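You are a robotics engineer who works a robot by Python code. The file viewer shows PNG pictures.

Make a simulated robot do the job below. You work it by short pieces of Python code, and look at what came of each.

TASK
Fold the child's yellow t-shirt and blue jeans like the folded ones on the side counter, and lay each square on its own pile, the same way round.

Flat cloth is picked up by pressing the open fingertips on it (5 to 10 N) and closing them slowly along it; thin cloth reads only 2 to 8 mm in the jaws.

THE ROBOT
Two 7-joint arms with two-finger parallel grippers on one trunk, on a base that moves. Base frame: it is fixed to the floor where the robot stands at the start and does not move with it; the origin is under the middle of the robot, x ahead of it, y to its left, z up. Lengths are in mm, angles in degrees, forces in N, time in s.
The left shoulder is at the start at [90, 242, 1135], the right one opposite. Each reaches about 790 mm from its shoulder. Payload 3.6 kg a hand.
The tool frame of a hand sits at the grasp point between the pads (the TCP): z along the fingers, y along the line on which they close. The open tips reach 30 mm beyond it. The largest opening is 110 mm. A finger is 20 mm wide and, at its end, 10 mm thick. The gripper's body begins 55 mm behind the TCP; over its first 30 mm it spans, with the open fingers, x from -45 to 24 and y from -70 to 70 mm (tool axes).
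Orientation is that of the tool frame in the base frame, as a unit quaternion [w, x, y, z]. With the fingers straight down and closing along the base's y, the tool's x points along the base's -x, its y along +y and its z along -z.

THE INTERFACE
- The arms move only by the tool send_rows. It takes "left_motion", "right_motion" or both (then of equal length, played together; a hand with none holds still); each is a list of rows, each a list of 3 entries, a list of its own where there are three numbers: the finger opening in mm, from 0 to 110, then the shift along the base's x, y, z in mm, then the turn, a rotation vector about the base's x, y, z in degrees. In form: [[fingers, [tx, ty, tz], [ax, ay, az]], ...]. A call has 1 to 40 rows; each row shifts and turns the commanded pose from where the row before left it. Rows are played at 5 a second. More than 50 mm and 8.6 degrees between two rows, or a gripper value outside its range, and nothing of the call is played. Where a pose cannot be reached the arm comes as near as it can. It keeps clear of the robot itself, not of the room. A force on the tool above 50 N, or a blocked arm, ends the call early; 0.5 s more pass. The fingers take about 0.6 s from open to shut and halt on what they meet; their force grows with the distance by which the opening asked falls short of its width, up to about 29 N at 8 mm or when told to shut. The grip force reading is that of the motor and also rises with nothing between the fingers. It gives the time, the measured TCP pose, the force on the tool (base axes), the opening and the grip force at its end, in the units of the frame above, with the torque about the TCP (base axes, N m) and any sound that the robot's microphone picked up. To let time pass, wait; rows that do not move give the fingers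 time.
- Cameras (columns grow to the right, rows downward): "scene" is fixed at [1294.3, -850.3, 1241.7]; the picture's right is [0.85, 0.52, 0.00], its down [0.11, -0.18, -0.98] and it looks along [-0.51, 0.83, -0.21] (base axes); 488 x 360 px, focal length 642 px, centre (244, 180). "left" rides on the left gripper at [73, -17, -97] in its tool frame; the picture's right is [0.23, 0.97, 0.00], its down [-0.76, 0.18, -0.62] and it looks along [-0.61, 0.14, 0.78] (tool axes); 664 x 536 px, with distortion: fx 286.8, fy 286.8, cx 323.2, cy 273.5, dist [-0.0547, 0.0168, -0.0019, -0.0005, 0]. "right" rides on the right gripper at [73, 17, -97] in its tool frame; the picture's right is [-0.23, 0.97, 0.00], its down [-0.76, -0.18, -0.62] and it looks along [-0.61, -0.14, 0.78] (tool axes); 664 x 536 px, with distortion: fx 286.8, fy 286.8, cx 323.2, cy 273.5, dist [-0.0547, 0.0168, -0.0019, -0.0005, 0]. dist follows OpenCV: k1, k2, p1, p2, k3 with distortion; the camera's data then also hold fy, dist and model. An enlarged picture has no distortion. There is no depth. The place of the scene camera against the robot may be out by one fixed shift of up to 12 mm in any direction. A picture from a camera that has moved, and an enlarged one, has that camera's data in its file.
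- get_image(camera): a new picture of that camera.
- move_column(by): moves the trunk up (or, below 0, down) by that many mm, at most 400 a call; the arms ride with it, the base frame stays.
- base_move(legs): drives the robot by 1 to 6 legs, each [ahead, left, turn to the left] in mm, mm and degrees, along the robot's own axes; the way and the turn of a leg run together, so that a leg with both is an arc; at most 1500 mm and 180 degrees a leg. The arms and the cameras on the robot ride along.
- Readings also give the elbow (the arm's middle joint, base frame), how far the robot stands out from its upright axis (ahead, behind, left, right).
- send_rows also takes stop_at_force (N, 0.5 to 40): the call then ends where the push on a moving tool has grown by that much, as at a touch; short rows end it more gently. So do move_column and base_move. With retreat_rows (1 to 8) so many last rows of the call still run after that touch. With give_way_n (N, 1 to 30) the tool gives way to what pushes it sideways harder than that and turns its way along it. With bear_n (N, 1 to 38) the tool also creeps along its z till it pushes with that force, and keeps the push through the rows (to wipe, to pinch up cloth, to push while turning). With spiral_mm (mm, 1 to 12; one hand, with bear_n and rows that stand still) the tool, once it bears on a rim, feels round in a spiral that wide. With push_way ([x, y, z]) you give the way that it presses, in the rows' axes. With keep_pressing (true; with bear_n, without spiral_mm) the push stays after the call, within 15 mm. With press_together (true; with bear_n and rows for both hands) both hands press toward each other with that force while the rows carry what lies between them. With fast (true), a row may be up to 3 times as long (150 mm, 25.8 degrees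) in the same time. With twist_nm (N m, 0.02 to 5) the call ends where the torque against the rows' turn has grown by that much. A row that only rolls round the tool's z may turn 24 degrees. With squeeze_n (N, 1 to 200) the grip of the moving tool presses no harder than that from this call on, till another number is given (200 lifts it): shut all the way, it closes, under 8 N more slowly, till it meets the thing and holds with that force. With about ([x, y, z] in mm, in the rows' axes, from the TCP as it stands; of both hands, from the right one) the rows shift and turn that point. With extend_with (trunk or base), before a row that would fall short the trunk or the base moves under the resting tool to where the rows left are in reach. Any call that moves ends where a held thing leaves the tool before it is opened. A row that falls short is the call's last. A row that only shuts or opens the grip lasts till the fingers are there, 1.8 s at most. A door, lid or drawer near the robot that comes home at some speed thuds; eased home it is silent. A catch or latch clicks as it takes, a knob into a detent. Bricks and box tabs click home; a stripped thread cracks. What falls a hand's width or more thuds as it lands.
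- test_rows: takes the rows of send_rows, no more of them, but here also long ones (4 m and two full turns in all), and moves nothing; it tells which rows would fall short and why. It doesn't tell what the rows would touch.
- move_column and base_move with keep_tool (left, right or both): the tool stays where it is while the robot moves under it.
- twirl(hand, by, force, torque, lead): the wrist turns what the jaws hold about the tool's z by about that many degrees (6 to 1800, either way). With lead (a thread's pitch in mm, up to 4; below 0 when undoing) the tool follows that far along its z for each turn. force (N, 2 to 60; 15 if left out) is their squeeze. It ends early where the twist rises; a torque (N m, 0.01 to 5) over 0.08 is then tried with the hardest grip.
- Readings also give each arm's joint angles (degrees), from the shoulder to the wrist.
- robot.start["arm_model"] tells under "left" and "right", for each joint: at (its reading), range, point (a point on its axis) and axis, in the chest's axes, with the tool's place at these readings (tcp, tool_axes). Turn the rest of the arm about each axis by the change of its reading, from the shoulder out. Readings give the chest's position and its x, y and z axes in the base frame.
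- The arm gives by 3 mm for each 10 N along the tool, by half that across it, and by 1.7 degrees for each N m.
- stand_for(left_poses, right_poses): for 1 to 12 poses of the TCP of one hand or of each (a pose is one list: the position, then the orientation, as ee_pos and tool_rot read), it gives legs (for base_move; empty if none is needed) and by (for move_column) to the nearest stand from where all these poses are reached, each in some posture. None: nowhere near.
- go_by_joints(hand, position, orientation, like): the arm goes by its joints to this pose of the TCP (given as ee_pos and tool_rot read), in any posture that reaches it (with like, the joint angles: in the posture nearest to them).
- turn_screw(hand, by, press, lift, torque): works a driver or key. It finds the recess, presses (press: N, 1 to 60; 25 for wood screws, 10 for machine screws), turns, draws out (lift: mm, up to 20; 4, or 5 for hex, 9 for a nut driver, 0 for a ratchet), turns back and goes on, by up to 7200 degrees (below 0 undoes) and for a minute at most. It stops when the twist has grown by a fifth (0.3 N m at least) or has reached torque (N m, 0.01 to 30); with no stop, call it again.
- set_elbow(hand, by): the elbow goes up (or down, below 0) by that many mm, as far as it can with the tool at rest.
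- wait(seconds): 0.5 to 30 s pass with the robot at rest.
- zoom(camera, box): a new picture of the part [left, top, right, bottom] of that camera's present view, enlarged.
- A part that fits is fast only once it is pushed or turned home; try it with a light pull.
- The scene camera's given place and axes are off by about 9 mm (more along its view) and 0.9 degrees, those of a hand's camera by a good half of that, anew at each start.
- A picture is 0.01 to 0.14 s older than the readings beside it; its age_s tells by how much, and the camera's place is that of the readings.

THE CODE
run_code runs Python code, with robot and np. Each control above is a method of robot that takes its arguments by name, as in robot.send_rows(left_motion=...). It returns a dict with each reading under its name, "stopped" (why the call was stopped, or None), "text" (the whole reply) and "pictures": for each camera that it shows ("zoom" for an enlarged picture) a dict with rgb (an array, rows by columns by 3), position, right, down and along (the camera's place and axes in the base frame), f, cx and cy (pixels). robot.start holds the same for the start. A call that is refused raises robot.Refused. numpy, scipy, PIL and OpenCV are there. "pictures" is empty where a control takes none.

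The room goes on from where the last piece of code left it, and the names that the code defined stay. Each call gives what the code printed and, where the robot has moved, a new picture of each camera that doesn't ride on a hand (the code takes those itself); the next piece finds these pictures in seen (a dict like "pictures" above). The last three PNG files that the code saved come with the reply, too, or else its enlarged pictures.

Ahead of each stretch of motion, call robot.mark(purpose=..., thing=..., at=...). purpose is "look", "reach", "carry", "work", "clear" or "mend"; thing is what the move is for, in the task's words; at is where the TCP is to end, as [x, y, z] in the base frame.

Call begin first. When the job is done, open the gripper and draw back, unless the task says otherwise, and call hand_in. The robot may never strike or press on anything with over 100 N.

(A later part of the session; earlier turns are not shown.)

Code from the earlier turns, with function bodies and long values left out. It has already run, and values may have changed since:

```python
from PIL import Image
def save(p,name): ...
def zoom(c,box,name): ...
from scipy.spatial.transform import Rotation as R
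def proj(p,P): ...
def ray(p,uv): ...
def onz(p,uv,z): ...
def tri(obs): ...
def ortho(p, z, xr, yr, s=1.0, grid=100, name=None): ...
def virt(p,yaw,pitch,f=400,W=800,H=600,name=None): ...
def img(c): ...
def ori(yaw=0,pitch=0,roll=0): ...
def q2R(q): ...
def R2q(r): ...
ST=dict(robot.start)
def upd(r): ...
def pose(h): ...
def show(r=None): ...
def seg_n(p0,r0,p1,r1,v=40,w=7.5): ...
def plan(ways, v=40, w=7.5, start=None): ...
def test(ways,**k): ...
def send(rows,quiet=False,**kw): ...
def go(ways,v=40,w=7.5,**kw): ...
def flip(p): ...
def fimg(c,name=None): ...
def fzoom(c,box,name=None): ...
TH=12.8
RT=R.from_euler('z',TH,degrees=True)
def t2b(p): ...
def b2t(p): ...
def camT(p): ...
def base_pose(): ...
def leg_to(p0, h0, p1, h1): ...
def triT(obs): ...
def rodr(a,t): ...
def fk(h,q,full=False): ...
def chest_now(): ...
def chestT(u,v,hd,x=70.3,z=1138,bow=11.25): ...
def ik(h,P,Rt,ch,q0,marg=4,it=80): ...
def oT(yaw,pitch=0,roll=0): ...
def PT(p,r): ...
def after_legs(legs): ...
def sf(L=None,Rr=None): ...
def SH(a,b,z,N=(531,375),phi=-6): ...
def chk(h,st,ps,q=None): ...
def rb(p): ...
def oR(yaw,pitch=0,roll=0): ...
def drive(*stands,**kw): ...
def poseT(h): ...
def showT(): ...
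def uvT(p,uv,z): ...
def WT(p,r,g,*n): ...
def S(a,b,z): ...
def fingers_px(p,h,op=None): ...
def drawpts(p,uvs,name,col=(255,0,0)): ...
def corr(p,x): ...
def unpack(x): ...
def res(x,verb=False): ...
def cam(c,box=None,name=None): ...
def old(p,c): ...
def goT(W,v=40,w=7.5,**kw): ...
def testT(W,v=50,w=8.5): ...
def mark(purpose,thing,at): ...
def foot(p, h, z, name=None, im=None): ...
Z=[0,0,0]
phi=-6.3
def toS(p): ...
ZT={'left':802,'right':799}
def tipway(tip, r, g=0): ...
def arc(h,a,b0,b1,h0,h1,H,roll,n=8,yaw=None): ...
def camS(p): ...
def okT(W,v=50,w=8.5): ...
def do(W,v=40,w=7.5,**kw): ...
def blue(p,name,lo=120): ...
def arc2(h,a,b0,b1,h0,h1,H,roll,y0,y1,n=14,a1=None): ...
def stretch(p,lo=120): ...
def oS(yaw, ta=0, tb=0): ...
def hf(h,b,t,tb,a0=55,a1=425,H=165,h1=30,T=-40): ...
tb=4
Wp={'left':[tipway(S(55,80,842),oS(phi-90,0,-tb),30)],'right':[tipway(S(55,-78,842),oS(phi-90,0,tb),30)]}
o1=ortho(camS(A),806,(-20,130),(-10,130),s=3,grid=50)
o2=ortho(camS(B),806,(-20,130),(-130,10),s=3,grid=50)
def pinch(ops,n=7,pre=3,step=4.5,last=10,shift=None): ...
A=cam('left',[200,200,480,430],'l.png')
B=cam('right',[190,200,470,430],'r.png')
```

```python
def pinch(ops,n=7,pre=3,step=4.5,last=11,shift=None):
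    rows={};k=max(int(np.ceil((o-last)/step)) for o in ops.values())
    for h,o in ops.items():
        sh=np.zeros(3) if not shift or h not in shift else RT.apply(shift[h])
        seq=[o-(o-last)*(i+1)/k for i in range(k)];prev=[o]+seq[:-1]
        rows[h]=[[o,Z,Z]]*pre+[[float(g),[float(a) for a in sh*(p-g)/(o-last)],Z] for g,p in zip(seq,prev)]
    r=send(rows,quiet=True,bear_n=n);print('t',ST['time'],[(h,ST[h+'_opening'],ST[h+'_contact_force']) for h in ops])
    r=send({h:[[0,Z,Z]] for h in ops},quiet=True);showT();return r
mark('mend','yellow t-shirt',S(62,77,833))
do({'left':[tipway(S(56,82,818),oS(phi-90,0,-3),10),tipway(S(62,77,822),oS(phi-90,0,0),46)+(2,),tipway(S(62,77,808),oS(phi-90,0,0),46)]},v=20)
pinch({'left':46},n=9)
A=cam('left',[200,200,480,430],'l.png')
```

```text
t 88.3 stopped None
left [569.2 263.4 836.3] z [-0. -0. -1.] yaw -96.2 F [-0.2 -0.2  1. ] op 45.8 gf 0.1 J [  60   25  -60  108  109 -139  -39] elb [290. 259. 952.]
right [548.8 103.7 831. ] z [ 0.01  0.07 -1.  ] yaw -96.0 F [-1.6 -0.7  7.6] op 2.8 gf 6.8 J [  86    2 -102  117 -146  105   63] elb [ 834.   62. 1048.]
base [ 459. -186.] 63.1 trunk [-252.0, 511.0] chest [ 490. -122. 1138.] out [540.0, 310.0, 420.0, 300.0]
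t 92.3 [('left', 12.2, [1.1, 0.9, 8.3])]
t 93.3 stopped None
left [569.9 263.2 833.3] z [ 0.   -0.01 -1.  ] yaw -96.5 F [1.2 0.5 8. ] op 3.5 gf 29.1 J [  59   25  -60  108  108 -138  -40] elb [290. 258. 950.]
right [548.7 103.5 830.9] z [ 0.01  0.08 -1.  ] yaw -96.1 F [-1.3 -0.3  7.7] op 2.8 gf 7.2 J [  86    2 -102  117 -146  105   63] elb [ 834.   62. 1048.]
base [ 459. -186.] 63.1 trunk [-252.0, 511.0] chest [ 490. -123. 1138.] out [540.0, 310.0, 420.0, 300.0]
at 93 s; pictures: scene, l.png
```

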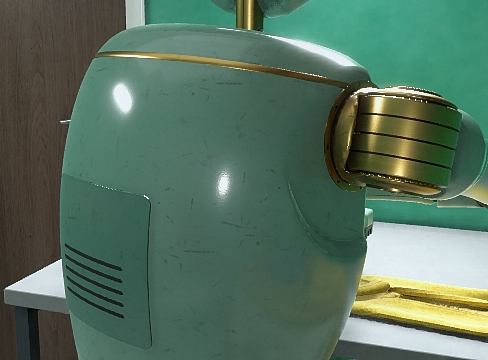

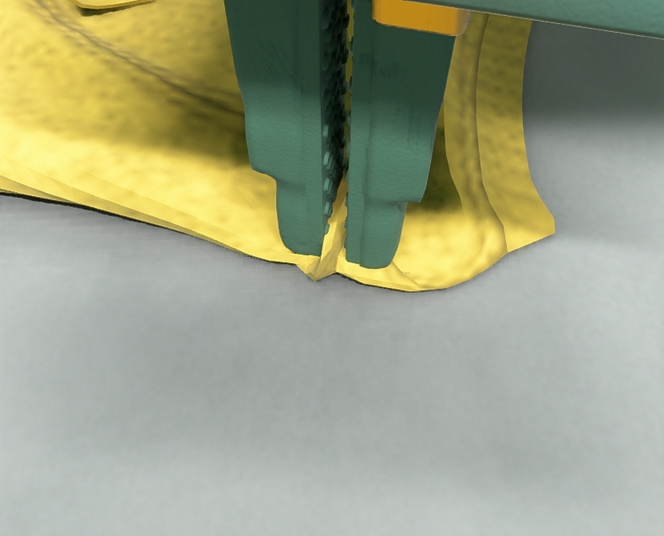

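```python
r=send({'right':[[7,Z,Z],[0,Z,Z]]},quiet=True);showT()
aL,bL=toS(poseT('left')[0]);aR,bR=toS(poseT('right')[0]);print(aL,bL,aR,bR)
def hf(h,t,H=165,h1=32,T=-38):
    a0,b,tb_=(aL,bL,0) if h=='left' else (aR,bR+2,4)
    a1=478-a0+(0 if h=='left' else 6)
    th=np.pi*t;s=(1-np.cos(th))/2
    return tipway(S(a0+(a1-a0)*s,b,ZT[h]+h1*t+(H-h1/2)*np.sin(th)),oS(phi-90,T*t,tb_))
Wf={h:[hf(h,t) for t in np.linspace(0,0.45,11)[1:]] for h in('left','right')}
mark('work','yellow t-shirt',Wf['left'][-1][0])
do(Wf)
A=cam('left',None,'l.png');B=cam('right',None);blue(B,'r.png',60);SS=cam('scene',[330,200,488,360],'z1.png')
```

```text
t 99.5 stopped None
left [570.1 263.2 833.3] z [ 0.   -0.01 -1.  ] yaw -96.5 F [ 0.7 -0.1  8.7] op 3.5 gf 28.8 J [  59   25  -60  108  108 -138  -40] elb [290. 258. 950.]
right [549.2 103.5 832.1] z [ 0.01  0.08 -1.  ] yaw -96.0 F [-0.   0.4  1. ] op 2.1 gf 21.1 J [  86    2 -101  117 -146  105   63] elb [ 834.   62. 1049.]
base [ 459. -186.] 63.1 trunk [-252.0, 512.0] chest [ 490. -122. 1138.] out [540.0, 310.0, 420.0, 300.0]
63.1 76.6 59.8 -84.4
t 102.1 stopped None
left [724.8 246.8 988. ] z [-0.29  0.04 -0.96] yaw -95.9 F [ 0.  -0.3 -0.4] op 3.1 gf 29.4 J [ 105   -9  -88   60  147 -142  -35] elb [ 491.  239. 1155.]
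right [710.2  86.4 984.2] z [-0.28  0.1  -0.95] yaw -96.5 F [-0.4  0.5  0. ] op 2.1 gf 21.3 J [  92   44  -73  134 -117  102   38] elb [1000.  -90. 1105.]
base [ 459. -186.] 63.2 trunk [-252.0, 512.0] chest [ 490. -122. 1139.] out [600.0, 310.0, 300.0, 510.0]
at 103 s; pictures: scene, l.png, r.png, z1.png
```

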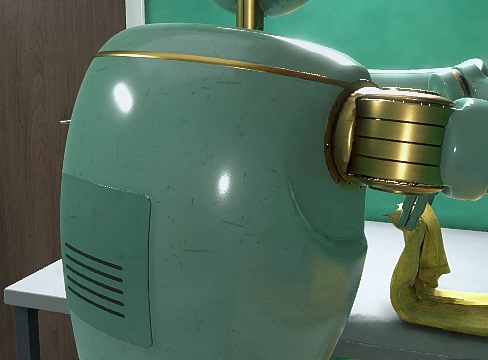

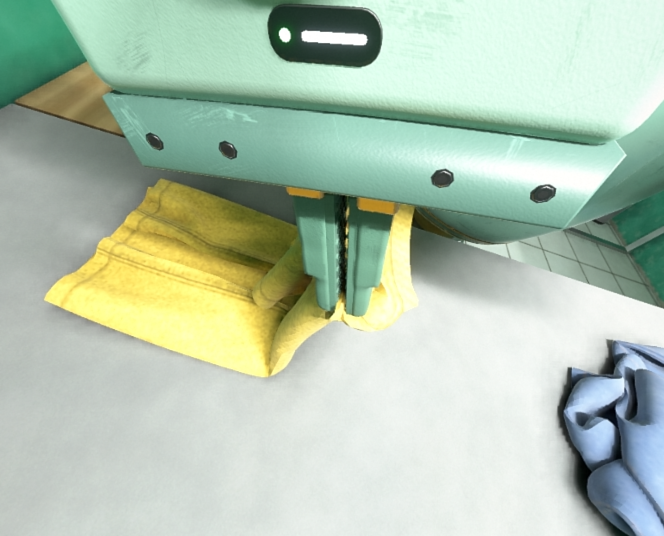

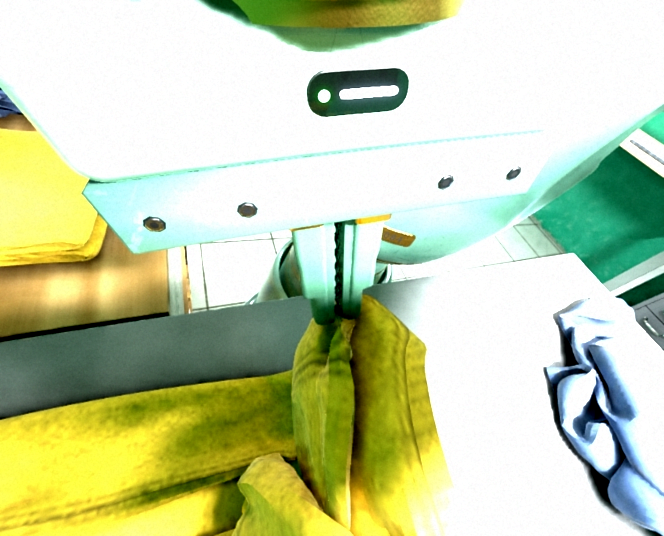

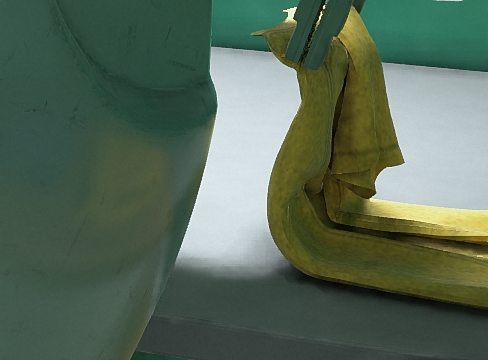

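```python
mark('work','yellow t-shirt',poseT('left')[0])
drive((498,-182,24),keep_tool='both')
Wf={h:[hf(h,t) for t in np.linspace(0.45,1,12)[1:]] for h in('left','right')}
print(okT(Wf))
A=cam('left',None,'l.png')
o=ortho(camS(A),806,(200,520),(-150,150),s=2,grid=50,name='o1.png')
```

```text
t 108.7 stopped None
left [723.2 247.7 988.4] z [-0.3   0.03 -0.95] yaw -96.2 F [ 0.2 -0.5 -0.2] op 3.1 gf 29.3 J [ 115   62  -99  122  154 -132  -12] elb [ 527.  384. 1170.]
right [709.6  87.4 984.3] z [-0.28  0.1  -0.95] yaw -96.3 F [ 0.1  0.4 -0.3] op 2.1 gf 21.5 J [  99   -9  -83   97 -113  100   16] elb [ 922. -170. 1127.]
base [ 497. -182.] 23.9 trunk [-251.0, 512.0] chest [ 561. -152. 1138.] out [490.0, 320.0, 570.0, 300.0]
True
at 109 s; pictures: scene, l.png, o1.png
```

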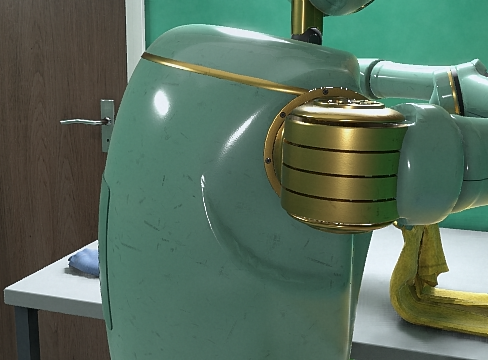

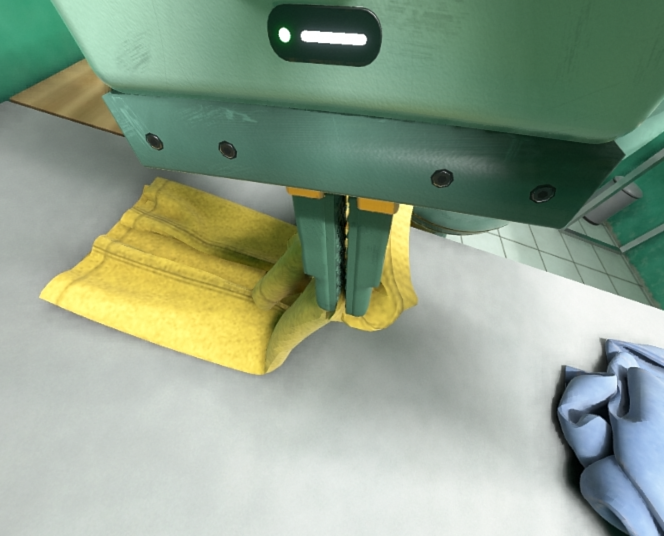

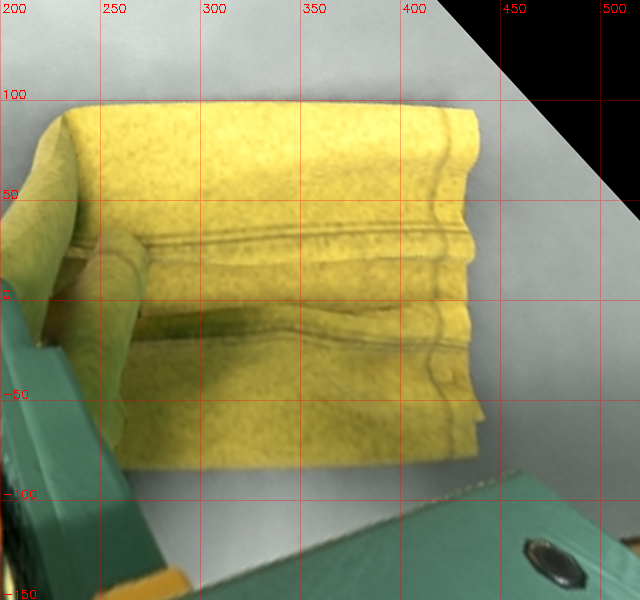

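```python
def hf(h,t,H=165,h1=32,T=-38):
    a0,b,tb_,a1=(aL,bL,0,386) if h=='left' else (aR,bR+2,4,400)
    th=np.pi*t;s=(1-np.cos(th))/2
    return tipway(S(a0+(a1-a0)*s,b+max(0,t-0.45)/0.55*5,ZT[h]+h1*t+(H-h1/2)*np.sin(th)),oS(phi-90,T*t,tb_))
Wf={h:[hf(h,t) for t in np.linspace(0.48,1,14)[1:]] for h in('left','right')}
mark('work','yellow t-shirt',Wf['left'][-1][0])
do(Wf)
A=cam('left',None,'l.png');B=cam('right',None);blue(B,'r.png',60);SS=cam('scene',[330,200,488,360],'z1.png')
```

```text
t 112.0 stopped None
left [909.5 230.8 858.1] z [-0.61  0.07 -0.79] yaw -95.9 F [0.6 0.4 0.6] op 3.1 gf 29.1 J [  94   12 -106   45  156 -144  -30] elb [ 747.  234. 1089.]
right [906.4  69.  854.2] z [-0.6   0.14 -0.79] yaw -96.5 F [-0.3  0.7  0.3] op 2.1 gf 21.7 J [ 84   4 -87  60 -98  99 -36] elb [ 949. -235. 1045.]
base [ 497. -182.] 23.9 trunk [-251.0, 512.0] chest [ 561. -152. 1138.] out [700.0, 320.0, 350.0, 300.0]
at 112 s; pictures: scene, l.png, r.png, z1.png
```

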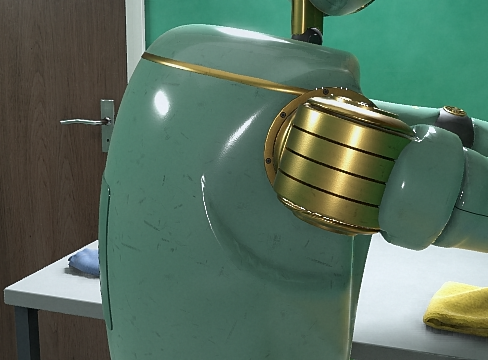

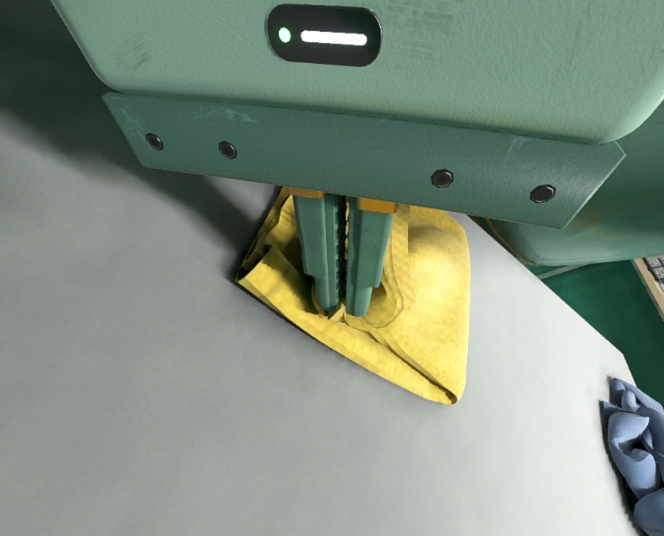

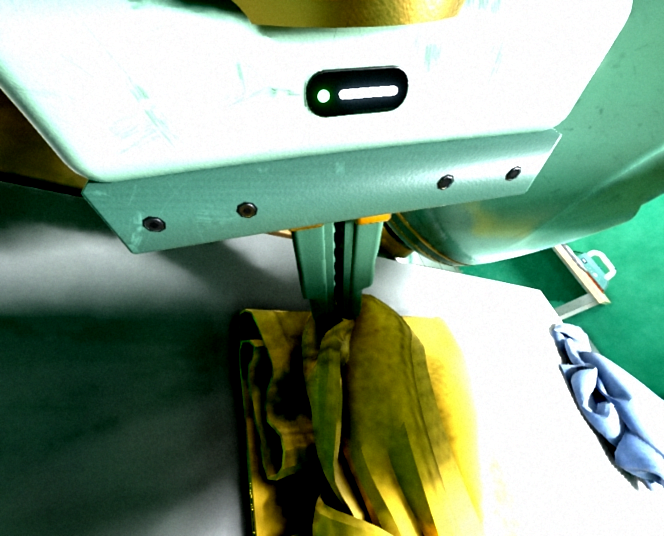

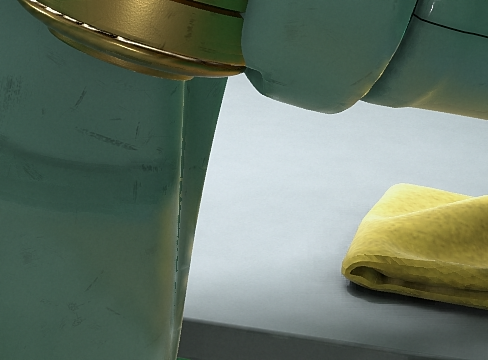

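```python
A2=cam('left',[220,170,500,420],'l.png');B2=cam('right',[210,260,510,536],'r.png')
print('left hem corner',toS(onz(A,(237,279),803)),'fold corner',toS(onz(A,(455,403),812)),toS(onz(A,(468,235),820)))
print('right hem corner',toS(onz(B,[(240,312),(245,440),(255,535)],803)),'fold',toS(onz(B,(443,320),815)))
print(toS(A['position']),A['position'][2],toS(B['position']),B['position'][2])
```

```text
left hem corner [432.1  87.8] fold corner [255.8  94.4] [242.3 -83.5]
right hem corner [[439.8 -82.7]
 [440.2 -24.2]
 [438.2   6.4]] fold [257.4 -88.8]
[452.5 157.3] 944.994772051681 [496.6 -11. ] 932.3632349289678
at 116 s; pictures: l.png, r.png
```

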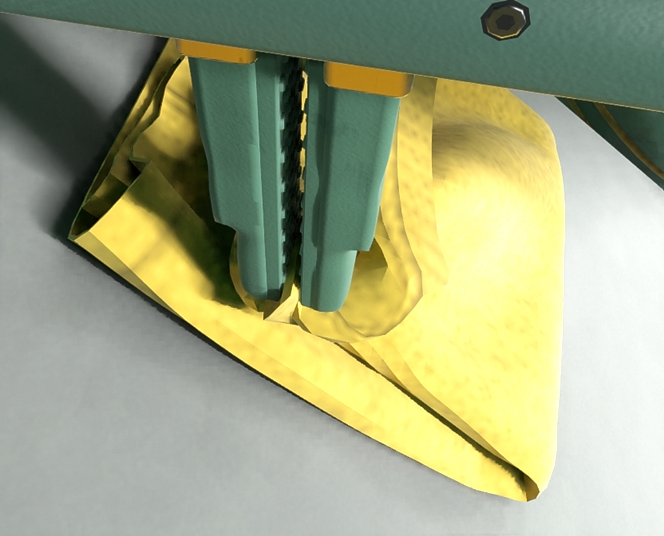

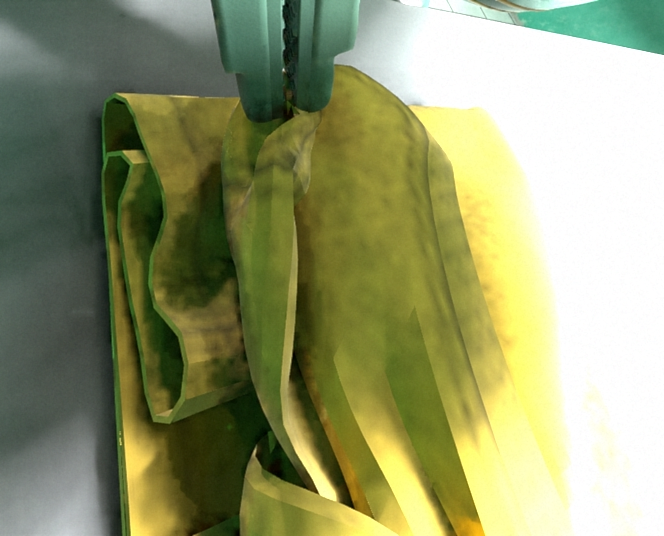

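```python
def tw(h,a,hh,T,g,*n):
    b,tb_=(bL+6,0) if h=='left' else (bR+6,4)
    return tipway(S(a+(0 if h=='left' else 12),b,ZT[h]+hh),oS(phi-90,T,tb_),g)+n
W={h:[tw(h,365,58,-44,0,3),tw(h,350,42,-54,0,4)] for h in('left','right')}
W2={h:[tw(h,350,42,-54,0),tw(h,356,46,-52,22,4),tw(h,385,62,-42,26,4),tw(h,400,130,-15,40)] for h in('left','right')}
print(okT({h:W[h]+W2[h] for h in W}))
mark('work','yellow t-shirt',W['left'][-1][0])
do(W)
A=cam('left',None,'l.png');B=cam('right',None,'r.png');SS=cam('scene',[330,200,488,360],'z1.png')
```

```text
TEST: left hand would fall short: row 2, 3, 4, 5, 6, 7 (row 2: joint 5 at its end (1 is at the shoulder); short by 3.0 mm and 1.0 degrees; another posture of the arm reaches the last pose; with extend_with the robot looks for a place from which the rows are in reach)
False
TEST: left hand would fall short: row 2, 3, 4, 5, 6, 7 (row 2: joint 5 at its end (1 is at the shoulder); short by 3.0 mm and 1.0 degrees; another posture of the arm reaches the last pose; with extend_with the robot looks for a place from which the rows are in reach)
Traceback (most recent call last):
  File "code56", line 9, in <module>
    do(W)
    ~~^^^
  File "code32", line 10, in do
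    if not okT(W): raise SystemExit('not in reach')
                   ^^^^^^^^^^^^^^^^^^^^^^^^^^^^^^^^
SystemExit: not in reach
at 120 s; pictures: scene
```

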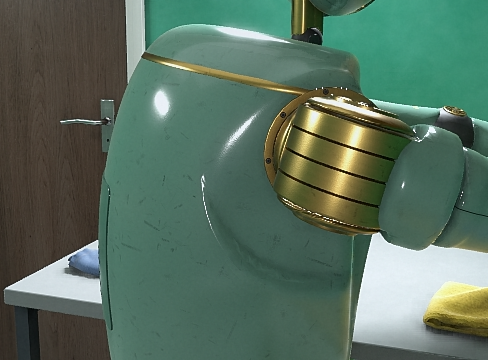

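```python
for T in (-48,-45,-42,-39):
    W={h:[tw(h,368,52,(T-38)/2,0,3),tw(h,350,36,T,0,4)] for h in('left','right')}
    W2={h:[tw(h,357,39,T+2,22,4),tw(h,385,56,T+10,26,4),tw(h,400,130,-10,40)] for h in('left','right')}
    if okT({h:W[h]+W2[h] for h in W}): print('ok',T);break
else: raise SystemExit
mark('work','yellow t-shirt',W['left'][-1][0])
do(W)
A=cam('left',None,'l.png');B=cam('right',None,'r.png');SS=cam('scene',[330,200,488,360],'z1.png')
```

```text
TEST: left hand would fall short: row 3, 5, 7 (row 3: joint 5 at its end (1 is at the shoulder); short by 8.0 mm and 2.0 degrees; another posture of the arm reaches the last pose; with extend_with the robot looks for a place from which the rows are in reach)
TEST: left hand would fall short: row 3, 7 (row 3: joint 5 at its end (1 is at the shoulder); short by 4.0 mm and 1.0 degrees; another posture of the arm reaches the last pose; with extend_with the robot looks for a place from which the rows are in reach)
ok -42
t 124.9 stopped None
left [876.3 235.  860.2] z [-0.66  0.07 -0.75] yaw -96.8 F [0.8 0.6 0.5] op 3.1 gf 29.2 J [  96   17 -110   56  161 -145  -25] elb [ 731.  261. 1098.]
right [870.   72.4 857.6] z [-0.66  0.14 -0.74] yaw -96.2 F [-0.2  0.1  0.7] op 2.1 gf 21.9 J [ 82   4 -85  66 -96  97 -32] elb [ 946. -238. 1033.]
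base [ 497. -182.] 23.9 trunk [-251.0, 512.0] chest [ 561. -152. 1138.] out [680.0, 320.0, 380.0, 300.0]
at 125 s; pictures: scene, l.png, r.png, z1.png
```

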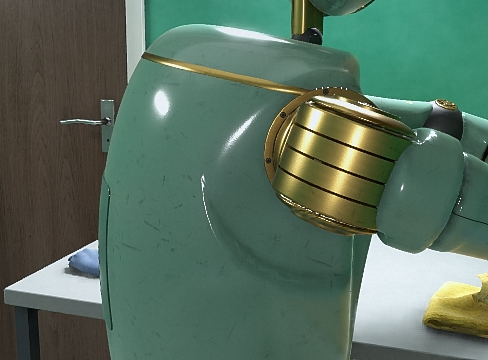

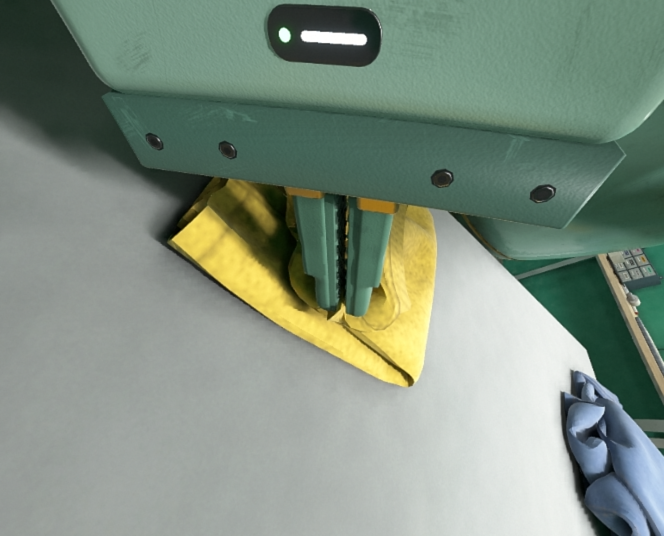

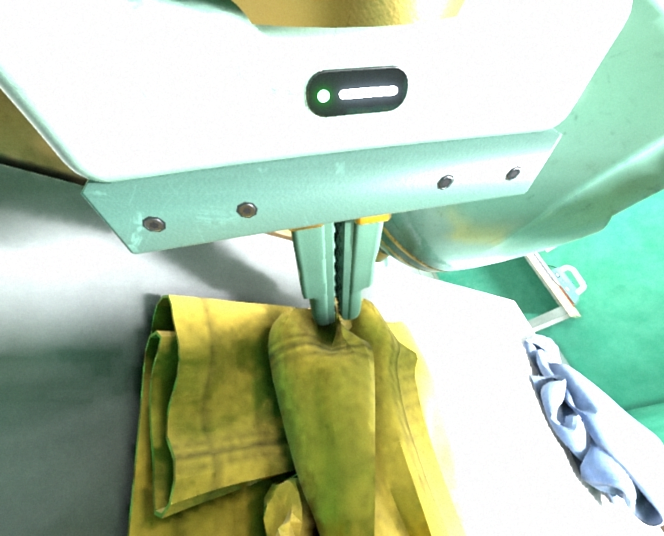

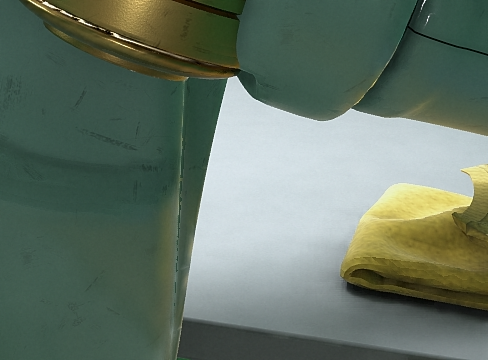

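```python
pts=[(345,75,-38),(325,115,-32),(285,142,-25),(240,150,-18),(203,140,-15),(250,138,-20),(295,115,-27),(328,80,-34),(346,36,-40)]
W={h:[tw(h,a,hh,T,0,2) for a,hh,T in pts] for h in('left','right')}
mark('mend','yellow t-shirt',W['left'][-1][0])
do(W)
A=cam('left',None,'l.png');B=cam('right',None,'r.png');SS=cam('scene',[330,200,488,360],'z1.png')
```

```text
t 129.5 stopped None
left [871.3 235.8 861.1] z [-0.64  0.07 -0.76] yaw -95.9 F [0.6 1.  0.3] op 3.1 gf 29.3 J [  98   19 -112   61  159 -139  -27] elb [ 725.  270. 1107.]
right [864.8  72.7 857.5] z [-0.63  0.14 -0.77] yaw -96.2 F [-0.3 -0.   0.1] op 2.1 gf 21.8 J [ 82   4 -85  69 -98  96 -28] elb [ 946. -240. 1033.]
base [ 497. -182.] 23.9 trunk [-251.0, 512.0] chest [ 561. -152. 1137.] out [670.0, 320.0, 400.0, 300.0]
at 130 s; pictures: scene, l.png, r.png, z1.png
```

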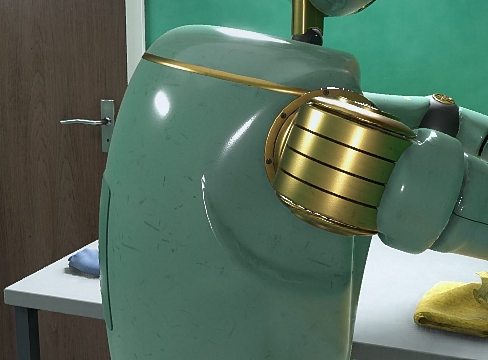

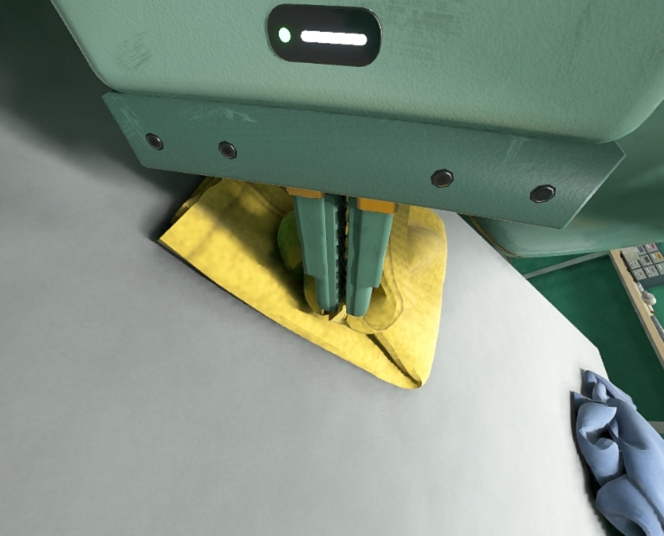

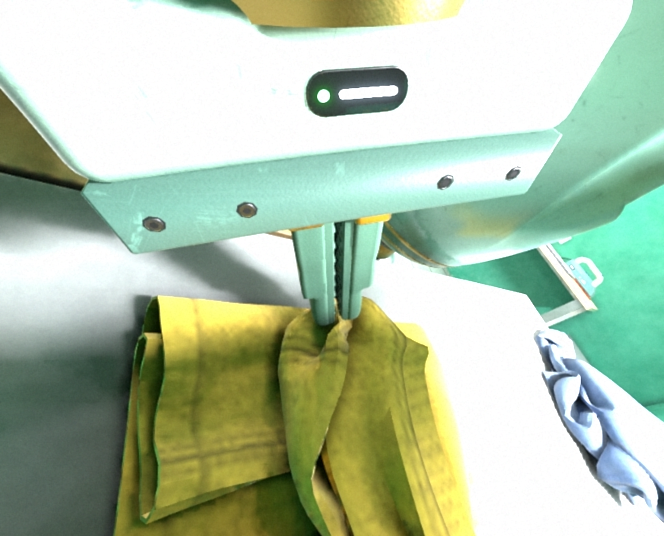

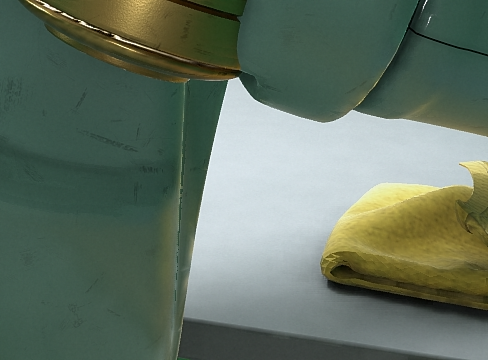

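```python
print('fold',toS(onz(SS,(321,265),812)),toS(onz(A,(420,388),812)),'hem',toS(onz(A,(158,241),803)),toS(onz(B,(150,300),803)))
W2={h:[tw(h,353,39,-38,22,4),tw(h,380,54,-32,26,4),tw(h,385,140,-8,40)] for h in('left','right')}
mark('clear','yellow t-shirt',W2['left'][-1][0])
do(W2)
A=cam('left',None,'l.png');B=cam('right',None,'r.png');SS=cam('scene',[330,200,488,360],'z1.png')
```

```text
fold [233.4 -86.1] [244.8  94.5] hem [431.7  91.5] [437.7 -85.6]
t 132.9 stopped None
left [895.9 234.7 971.4] z [-0.14  0.01 -0.99] yaw -96.7 F [0.3 0.4 0.2] op 40.2 gf 0.0 J [ 107   38  -93   90  139 -120  -28] elb [ 651.  338. 1157.]
right [889.9  70.1 968.8] z [-0.14  0.08 -0.99] yaw -96.4 F [-0.  -0.1 -0.2] op 40.2 gf 0.1 J [ 105    4  -90   85 -111  101  -10] elb [ 960. -233. 1153.]
base [ 497. -182.] 23.9 trunk [-251.0, 512.0] chest [ 562. -152. 1137.] out [610.0, 320.0, 480.0, 300.0]
at 133 s; pictures: scene, l.png, r.png, z1.png
```

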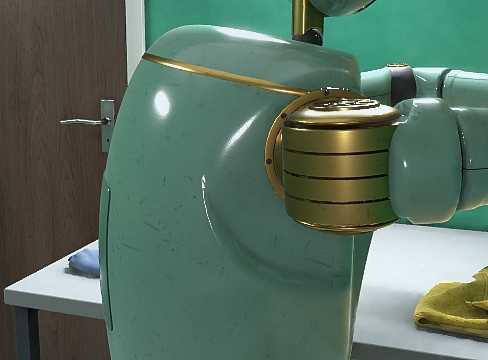

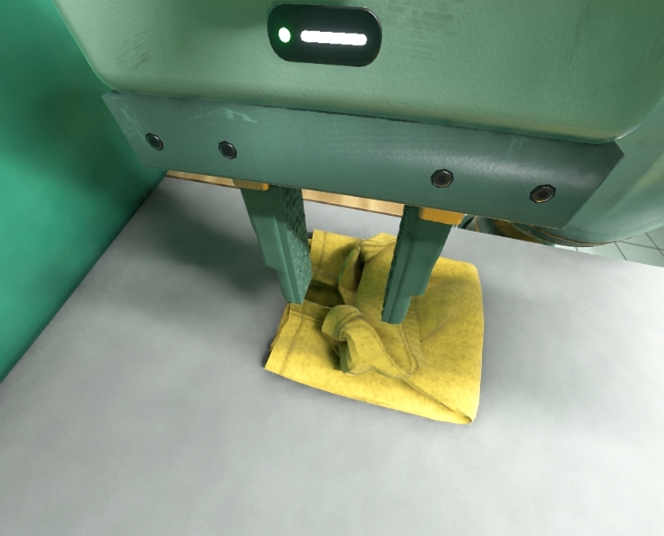

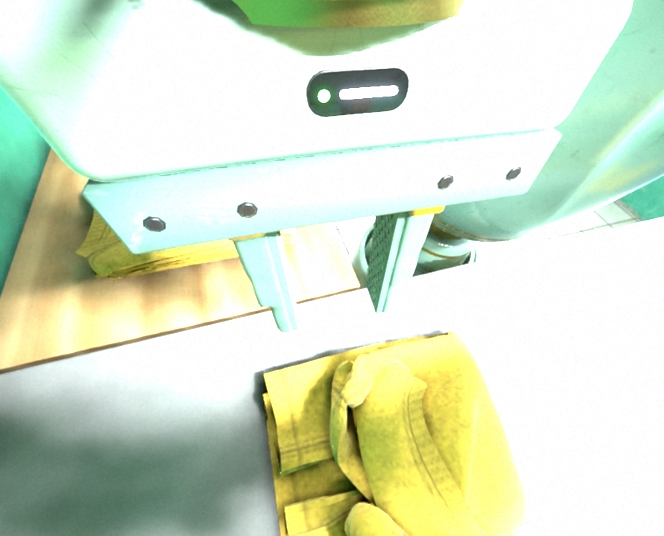

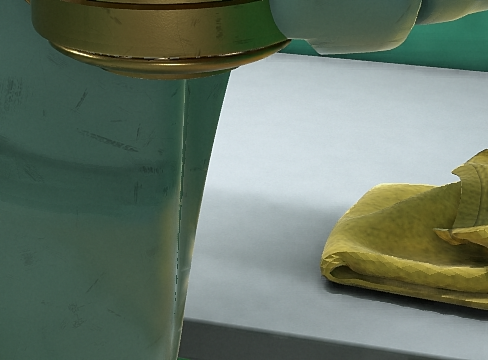

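```python
A2=cam('left',[250,215,510,435],'l.png');B2=cam('right',[240,310,540,536],'r.png');S2=cam('scene',[405,255,488,345],'z1.png')
print(toS(A['position']),A['position'][2],toS(B['position']),B['position'][2])
```

```text
[389.5 160.3] 1070.6137643221743 [431.2 -11.4] 1075.3883930369889
at 133 s; pictures: l.png, r.png, z1.png
```

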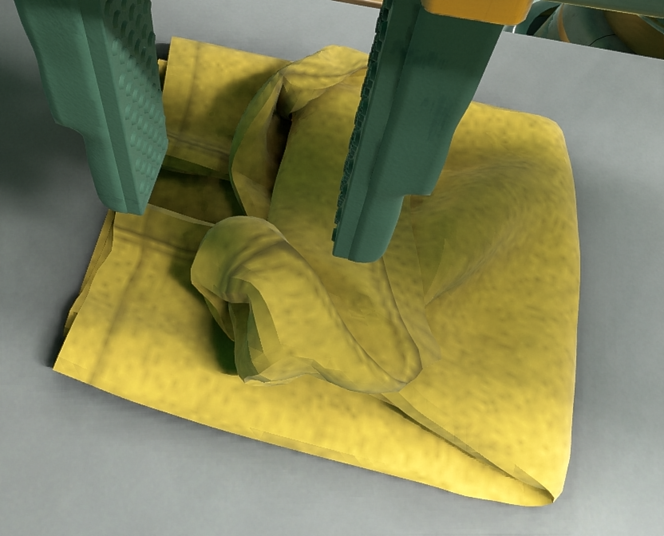

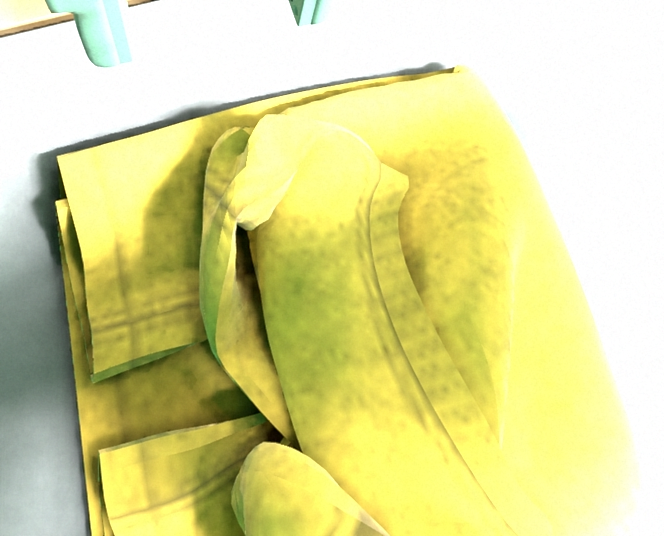

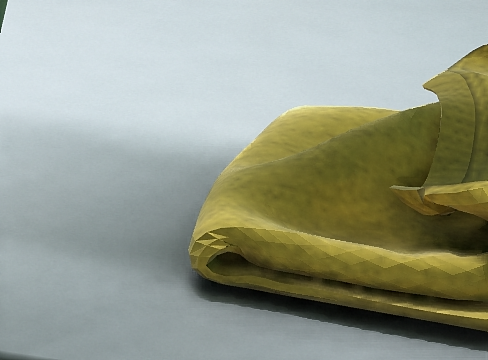

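```python
def triS(obs):
    X,e=tri(obs);return toS(X),X[2],e
print('near tip',triS([(B2,(408,180)),(S2,(392,186))]))
print('far tip',triS([(A2,(438,358)),(S2,(423,87))]))
print('fold near corner',triS([(B2,(462,70)),(S2,(192,258))]))
print('bulge',triS([(B2,(268,443)),(A2,(250,217))]))
print('near shoulder',triS([(B2,(270,115)),(A2,(335,46))]))
print('hem near top',triS([(B2,(58,157)),(A2,(171,38))]))
print('hem near flap',triS([(B2,(92,376)),(A2,(162,160))]))
print('hem far flap',triS([(B2,(100,450)),(A2,(114,210))]))
o1=ortho(camS(A2),835,(200,470),(-120,120),s=2,grid=50);o2=ortho(camS(B2),835,(200,470),(-120,120),s=2,grid=50)
Image.fromarray(np.hstack([o1,o2])).save('o1.png')
```

```text
near tip (array([305.8, -44.2]), np.float64(834.1), [2.6, 2.6])
far tip (array([303.1,  66.4]), np.float64(839.1), [0.8, 0.8])
fold near corner (array([239.2, -91. ]), np.float64(808.0), [5.6, 5.6])
bulge (array([379.3,  19.7]), np.float64(816.1), [2.4, 2.4])
near shoulder (array([355.4, -80.9]), np.float64(827.2), [0.9, 0.9])
hem near top (array([441.6, -91.2]), np.float64(789.0), [0.3, 0.3])
hem near flap (array([429.6, -11.6]), np.float64(790.4), [6.3, 6.3])
hem far flap (array([437.2,  12.2]), np.float64(776.3), [1.7, 1.7])
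at 133 s; pictures: o1.png
```

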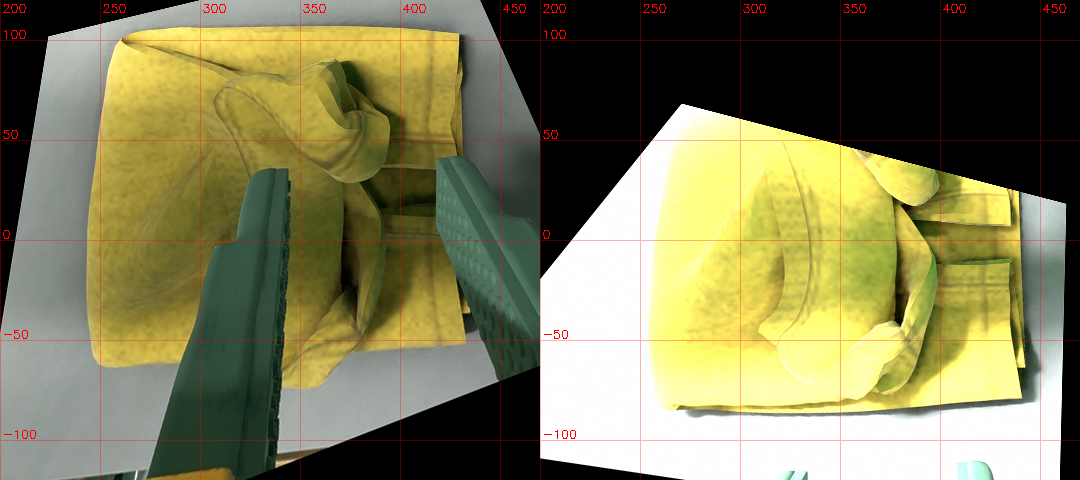

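```python
Lw=(S(150,20,975),oT(phi,8,0),60)
W={'left':[(S(270,110,1000),oT(phi-45),50),Lw],
   'right':[(S(350,-60,975),oT(phi-45),55),(S(300,4,930),oT(phi),66)]}
W2={'right':[(S(280,5,885),None,66),(S(281,5,850),None,66,3),(S(390,5,849),None,66,9),(S(468,5,843),None,66,7),(S(455,-20,960),None,66)]}
print(okT({'left':W['left']+[Lw]*5,'right':W['right']+W2['right']}))
```

```text
TEST: left hand would fall short: row 11, 12 (row 11: joint 4 at its end (1 is at the shoulder); short by 20.0 mm and 6.0 degrees; the last pose is in reach with the trunk moved by 150.0 mm; with extend_with the robot looks for a place from which the rows are in reach)
right hand would fall short: row 13 (row 13: joint 2 at its end (1 is at the shoulder); short by 34.0 mm and 0.0 degrees; another posture of the arm reaches the last pose; with extend_with the robot looks for a place from which the rows are in reach)
False
at 133 s; pictures: scene
```

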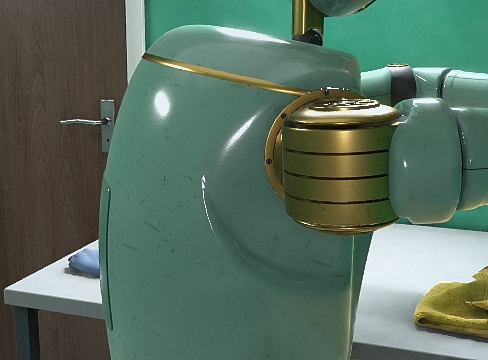

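```python
Rw=(S(410,-185,985),oT(phi),60)
W={'left':[(S(330,60,975),oT(phi-45),55),(S(285,14,900),oT(phi),66)],
   'right':[(S(410,-150,980),oT(phi-45),55),Rw]}
W2={'left':[(S(280,13,853),None,66,4),(S(390,13,852),None,66,9),(S(468,13,846),None,66,7),(S(330,0,990),None,66)]}
ok=okT({'left':W['left']+W2['left'],'right':W['right']+[Rw]*4});print(ok)
if ok:
    mark('work','yellow t-shirt collar',S(468,13,846))
    do(W)
    A=cam('left',None);foot(A,'left',825,'l.png')
```

```text
True
t 136.2 stopped None
left [783.2 175.4 900.4] z [-0. -0. -1.] yaw -5.9 F [ 0.2 -0.1  0.2] op 66.1 gf 0.0 J [ 110   52 -110  127  114  -91   71] elb [ 582.  371. 1160.]
right [884.9 -35.4 985.4] z [ 0.  0. -1.] yaw -6.3 F [ 0.1 -0.2 -0.2] op 59.1 gf 0.0 J [ 117   18  -99  110 -107   97  -89] elb [ 975. -309. 1213.]
base [ 497. -182.] 23.9 trunk [-251.0, 512.0] chest [ 561. -152. 1139.] out [470.0, 320.0, 540.0, 370.0]
at 136 s; pictures: scene, l.png
```

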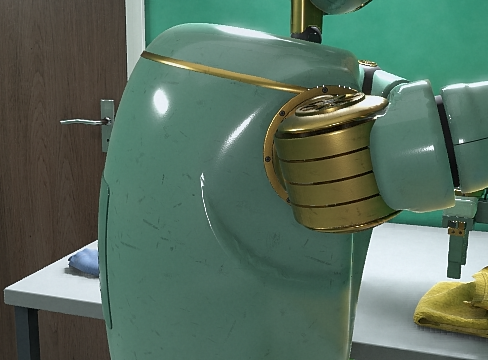

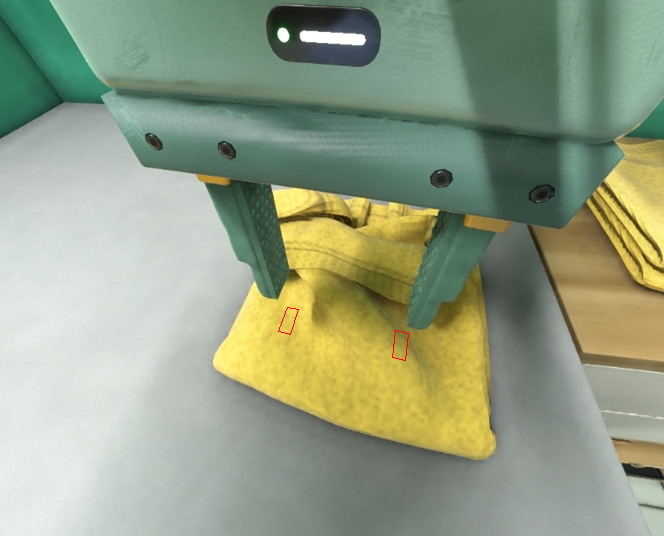

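```python
W2={'left':[(S(280,13,853),None,66,4),(S(390,13,852),None,66,9),(S(468,13,846),None,66,7),(S(440,10,900),None,66),(S(300,-20,990),None,66)]}
do(W2)
A=cam('left',None,'l.png');A2=cam('left',[230,200,520,450],'z1.png');S2=cam('scene',[405,255,488,345],'z2.png')
```

```text
t 142.1 stopped None
left [795.8 141.6 989.7] z [ 0. -0. -1.] yaw -6.1 F [ 0.2 -0.4 -0.1] op 66.1 gf 0.0 J [ 122   46 -105  126  132  -98   77] elb [ 601.  354. 1215.]
right [884.7 -35.5 985.4] z [ 0.  0. -1.] yaw -6.4 F [-0.1  0.4  0. ] op 59.1 gf 0.1 J [ 117   18  -99  110 -107   97  -89] elb [ 975. -309. 1213.]
base [ 497. -182.] 23.9 trunk [-251.0, 512.0] chest [ 561. -152. 1139.] out [470.0, 320.0, 510.0, 370.0]
at 142 s; pictures: scene, l.png, z1.png, z2.png
```

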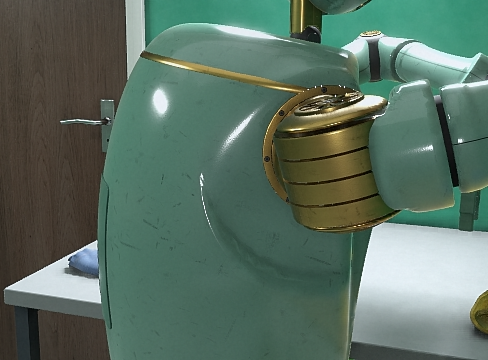

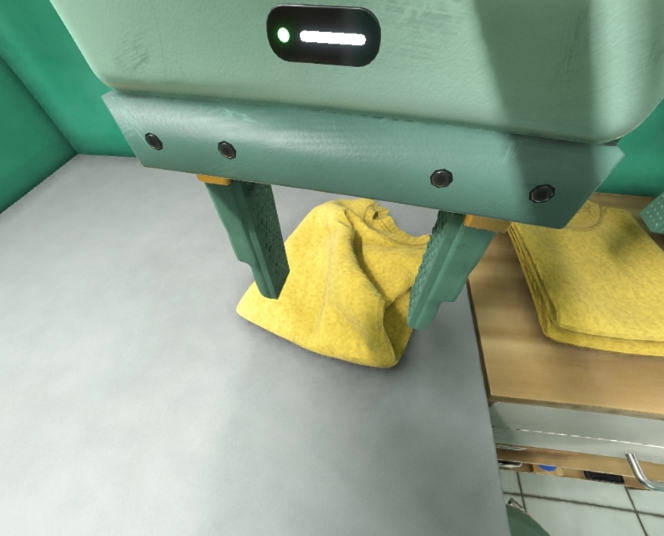

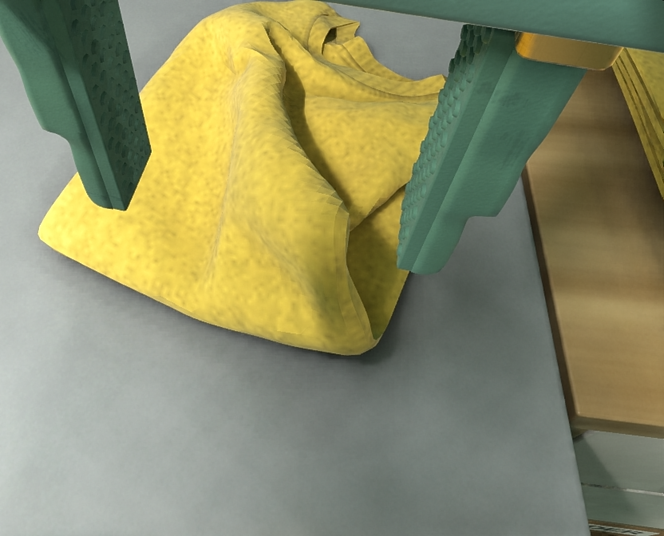

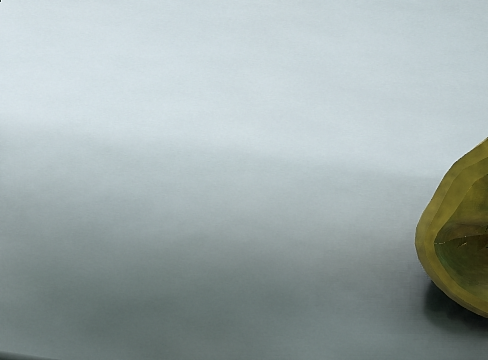

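```python
B=cam('right',None);blue(B,'r.png',80)
B2=cam('right',[0,230,330,536]);blue(B2,'z1.png',80)
o1=ortho(camS(A),815,(270,620),(-150,170),s=2,grid=50);o2=ortho(camS(stretch(B,80)),815,(270,620),(-150,170),s=2,grid=50)
Image.fromarray(np.hstack([o1,o2])).save('o1.png')
```

```text
at 142 s; pictures: r.png, z1.png, o1.png
```

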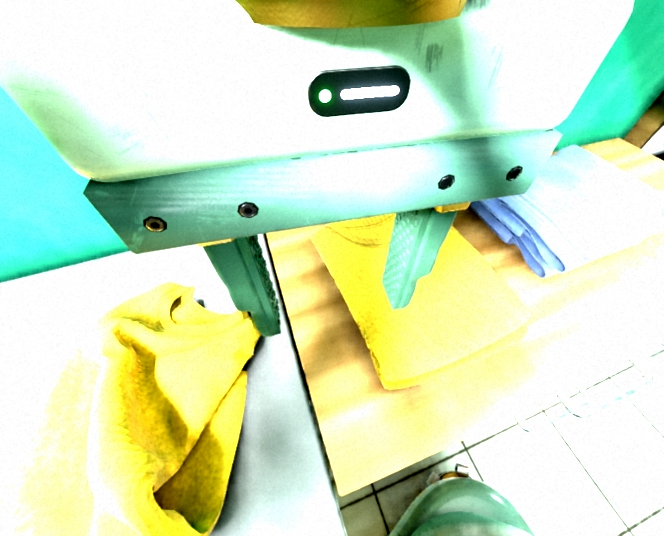

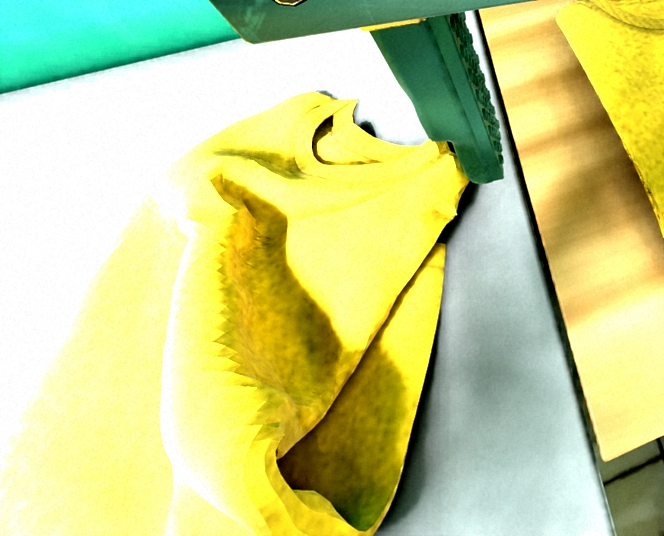

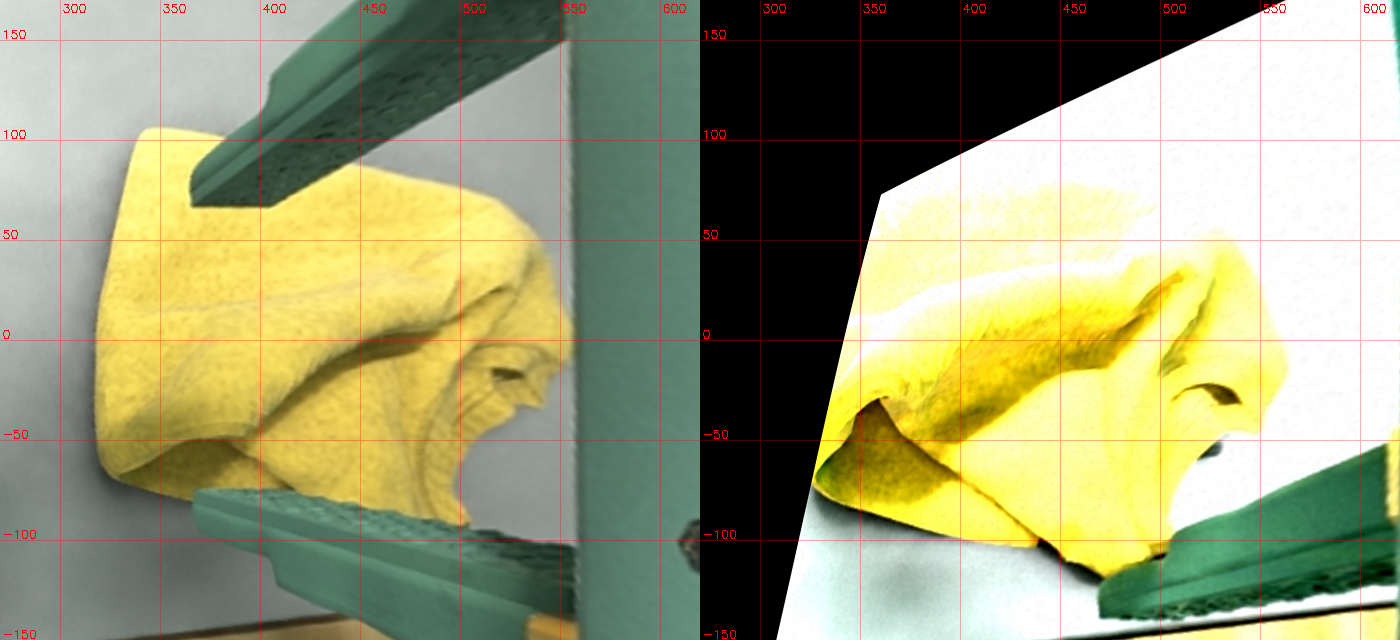

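```python
W={'left':[(S(430,50,985),oT(phi-70),50),(S(540,28,895),oT(phi-55-90),44)],
   'right':[(S(440,-135,945),oT(phi+25),50),(S(461,-97,892),oT(phi-42+90),44)]}
ok=okT(W);print(ok)
if ok:
    mark('mend','yellow t-shirt',S(540,28,832))
    do(W)
    A=cam('left',[100,190,560,536]);foot(A,'left',806,'l.png');B=cam('right',[100,190,560,536]);foot(stretch(B,60),'right',806,'r.png')
    o1=ortho(camS(A),808,(330,620),(-150,130),s=2,grid=50);o2=ortho(camS(stretch(B,60)),808,(330,620),(-150,130),s=2,grid=50)
    Image.fromarray(np.hstack([o1,o2])).save('o1.png')
```

```text
True
t 146.6 stopped None
left [1038.1  163.3  894.4] z [ 0.  0. -1.] yaw -151.3 F [-0.  -0.1  0.3] op 44.4 gf 0.1 J [  89    8  -73   51  108 -115  -97] elb [ 753.  218. 1076.]
right [946.5  46.6 892.3] z [-0. -0. -1.] yaw 41.9 F [0.  0.1 0. ] op 44.1 gf 0.0 J [ 108    4 -109   81 -105   87 -149] elb [ 959. -231. 1162.]
base [ 497. -182.] 23.9 trunk [-251.0, 512.0] chest [ 561. -152. 1139.] out [730.0, 320.0, 330.0, 300.0]
at 147 s; pictures: scene, l.png, r.png, o1.png
```

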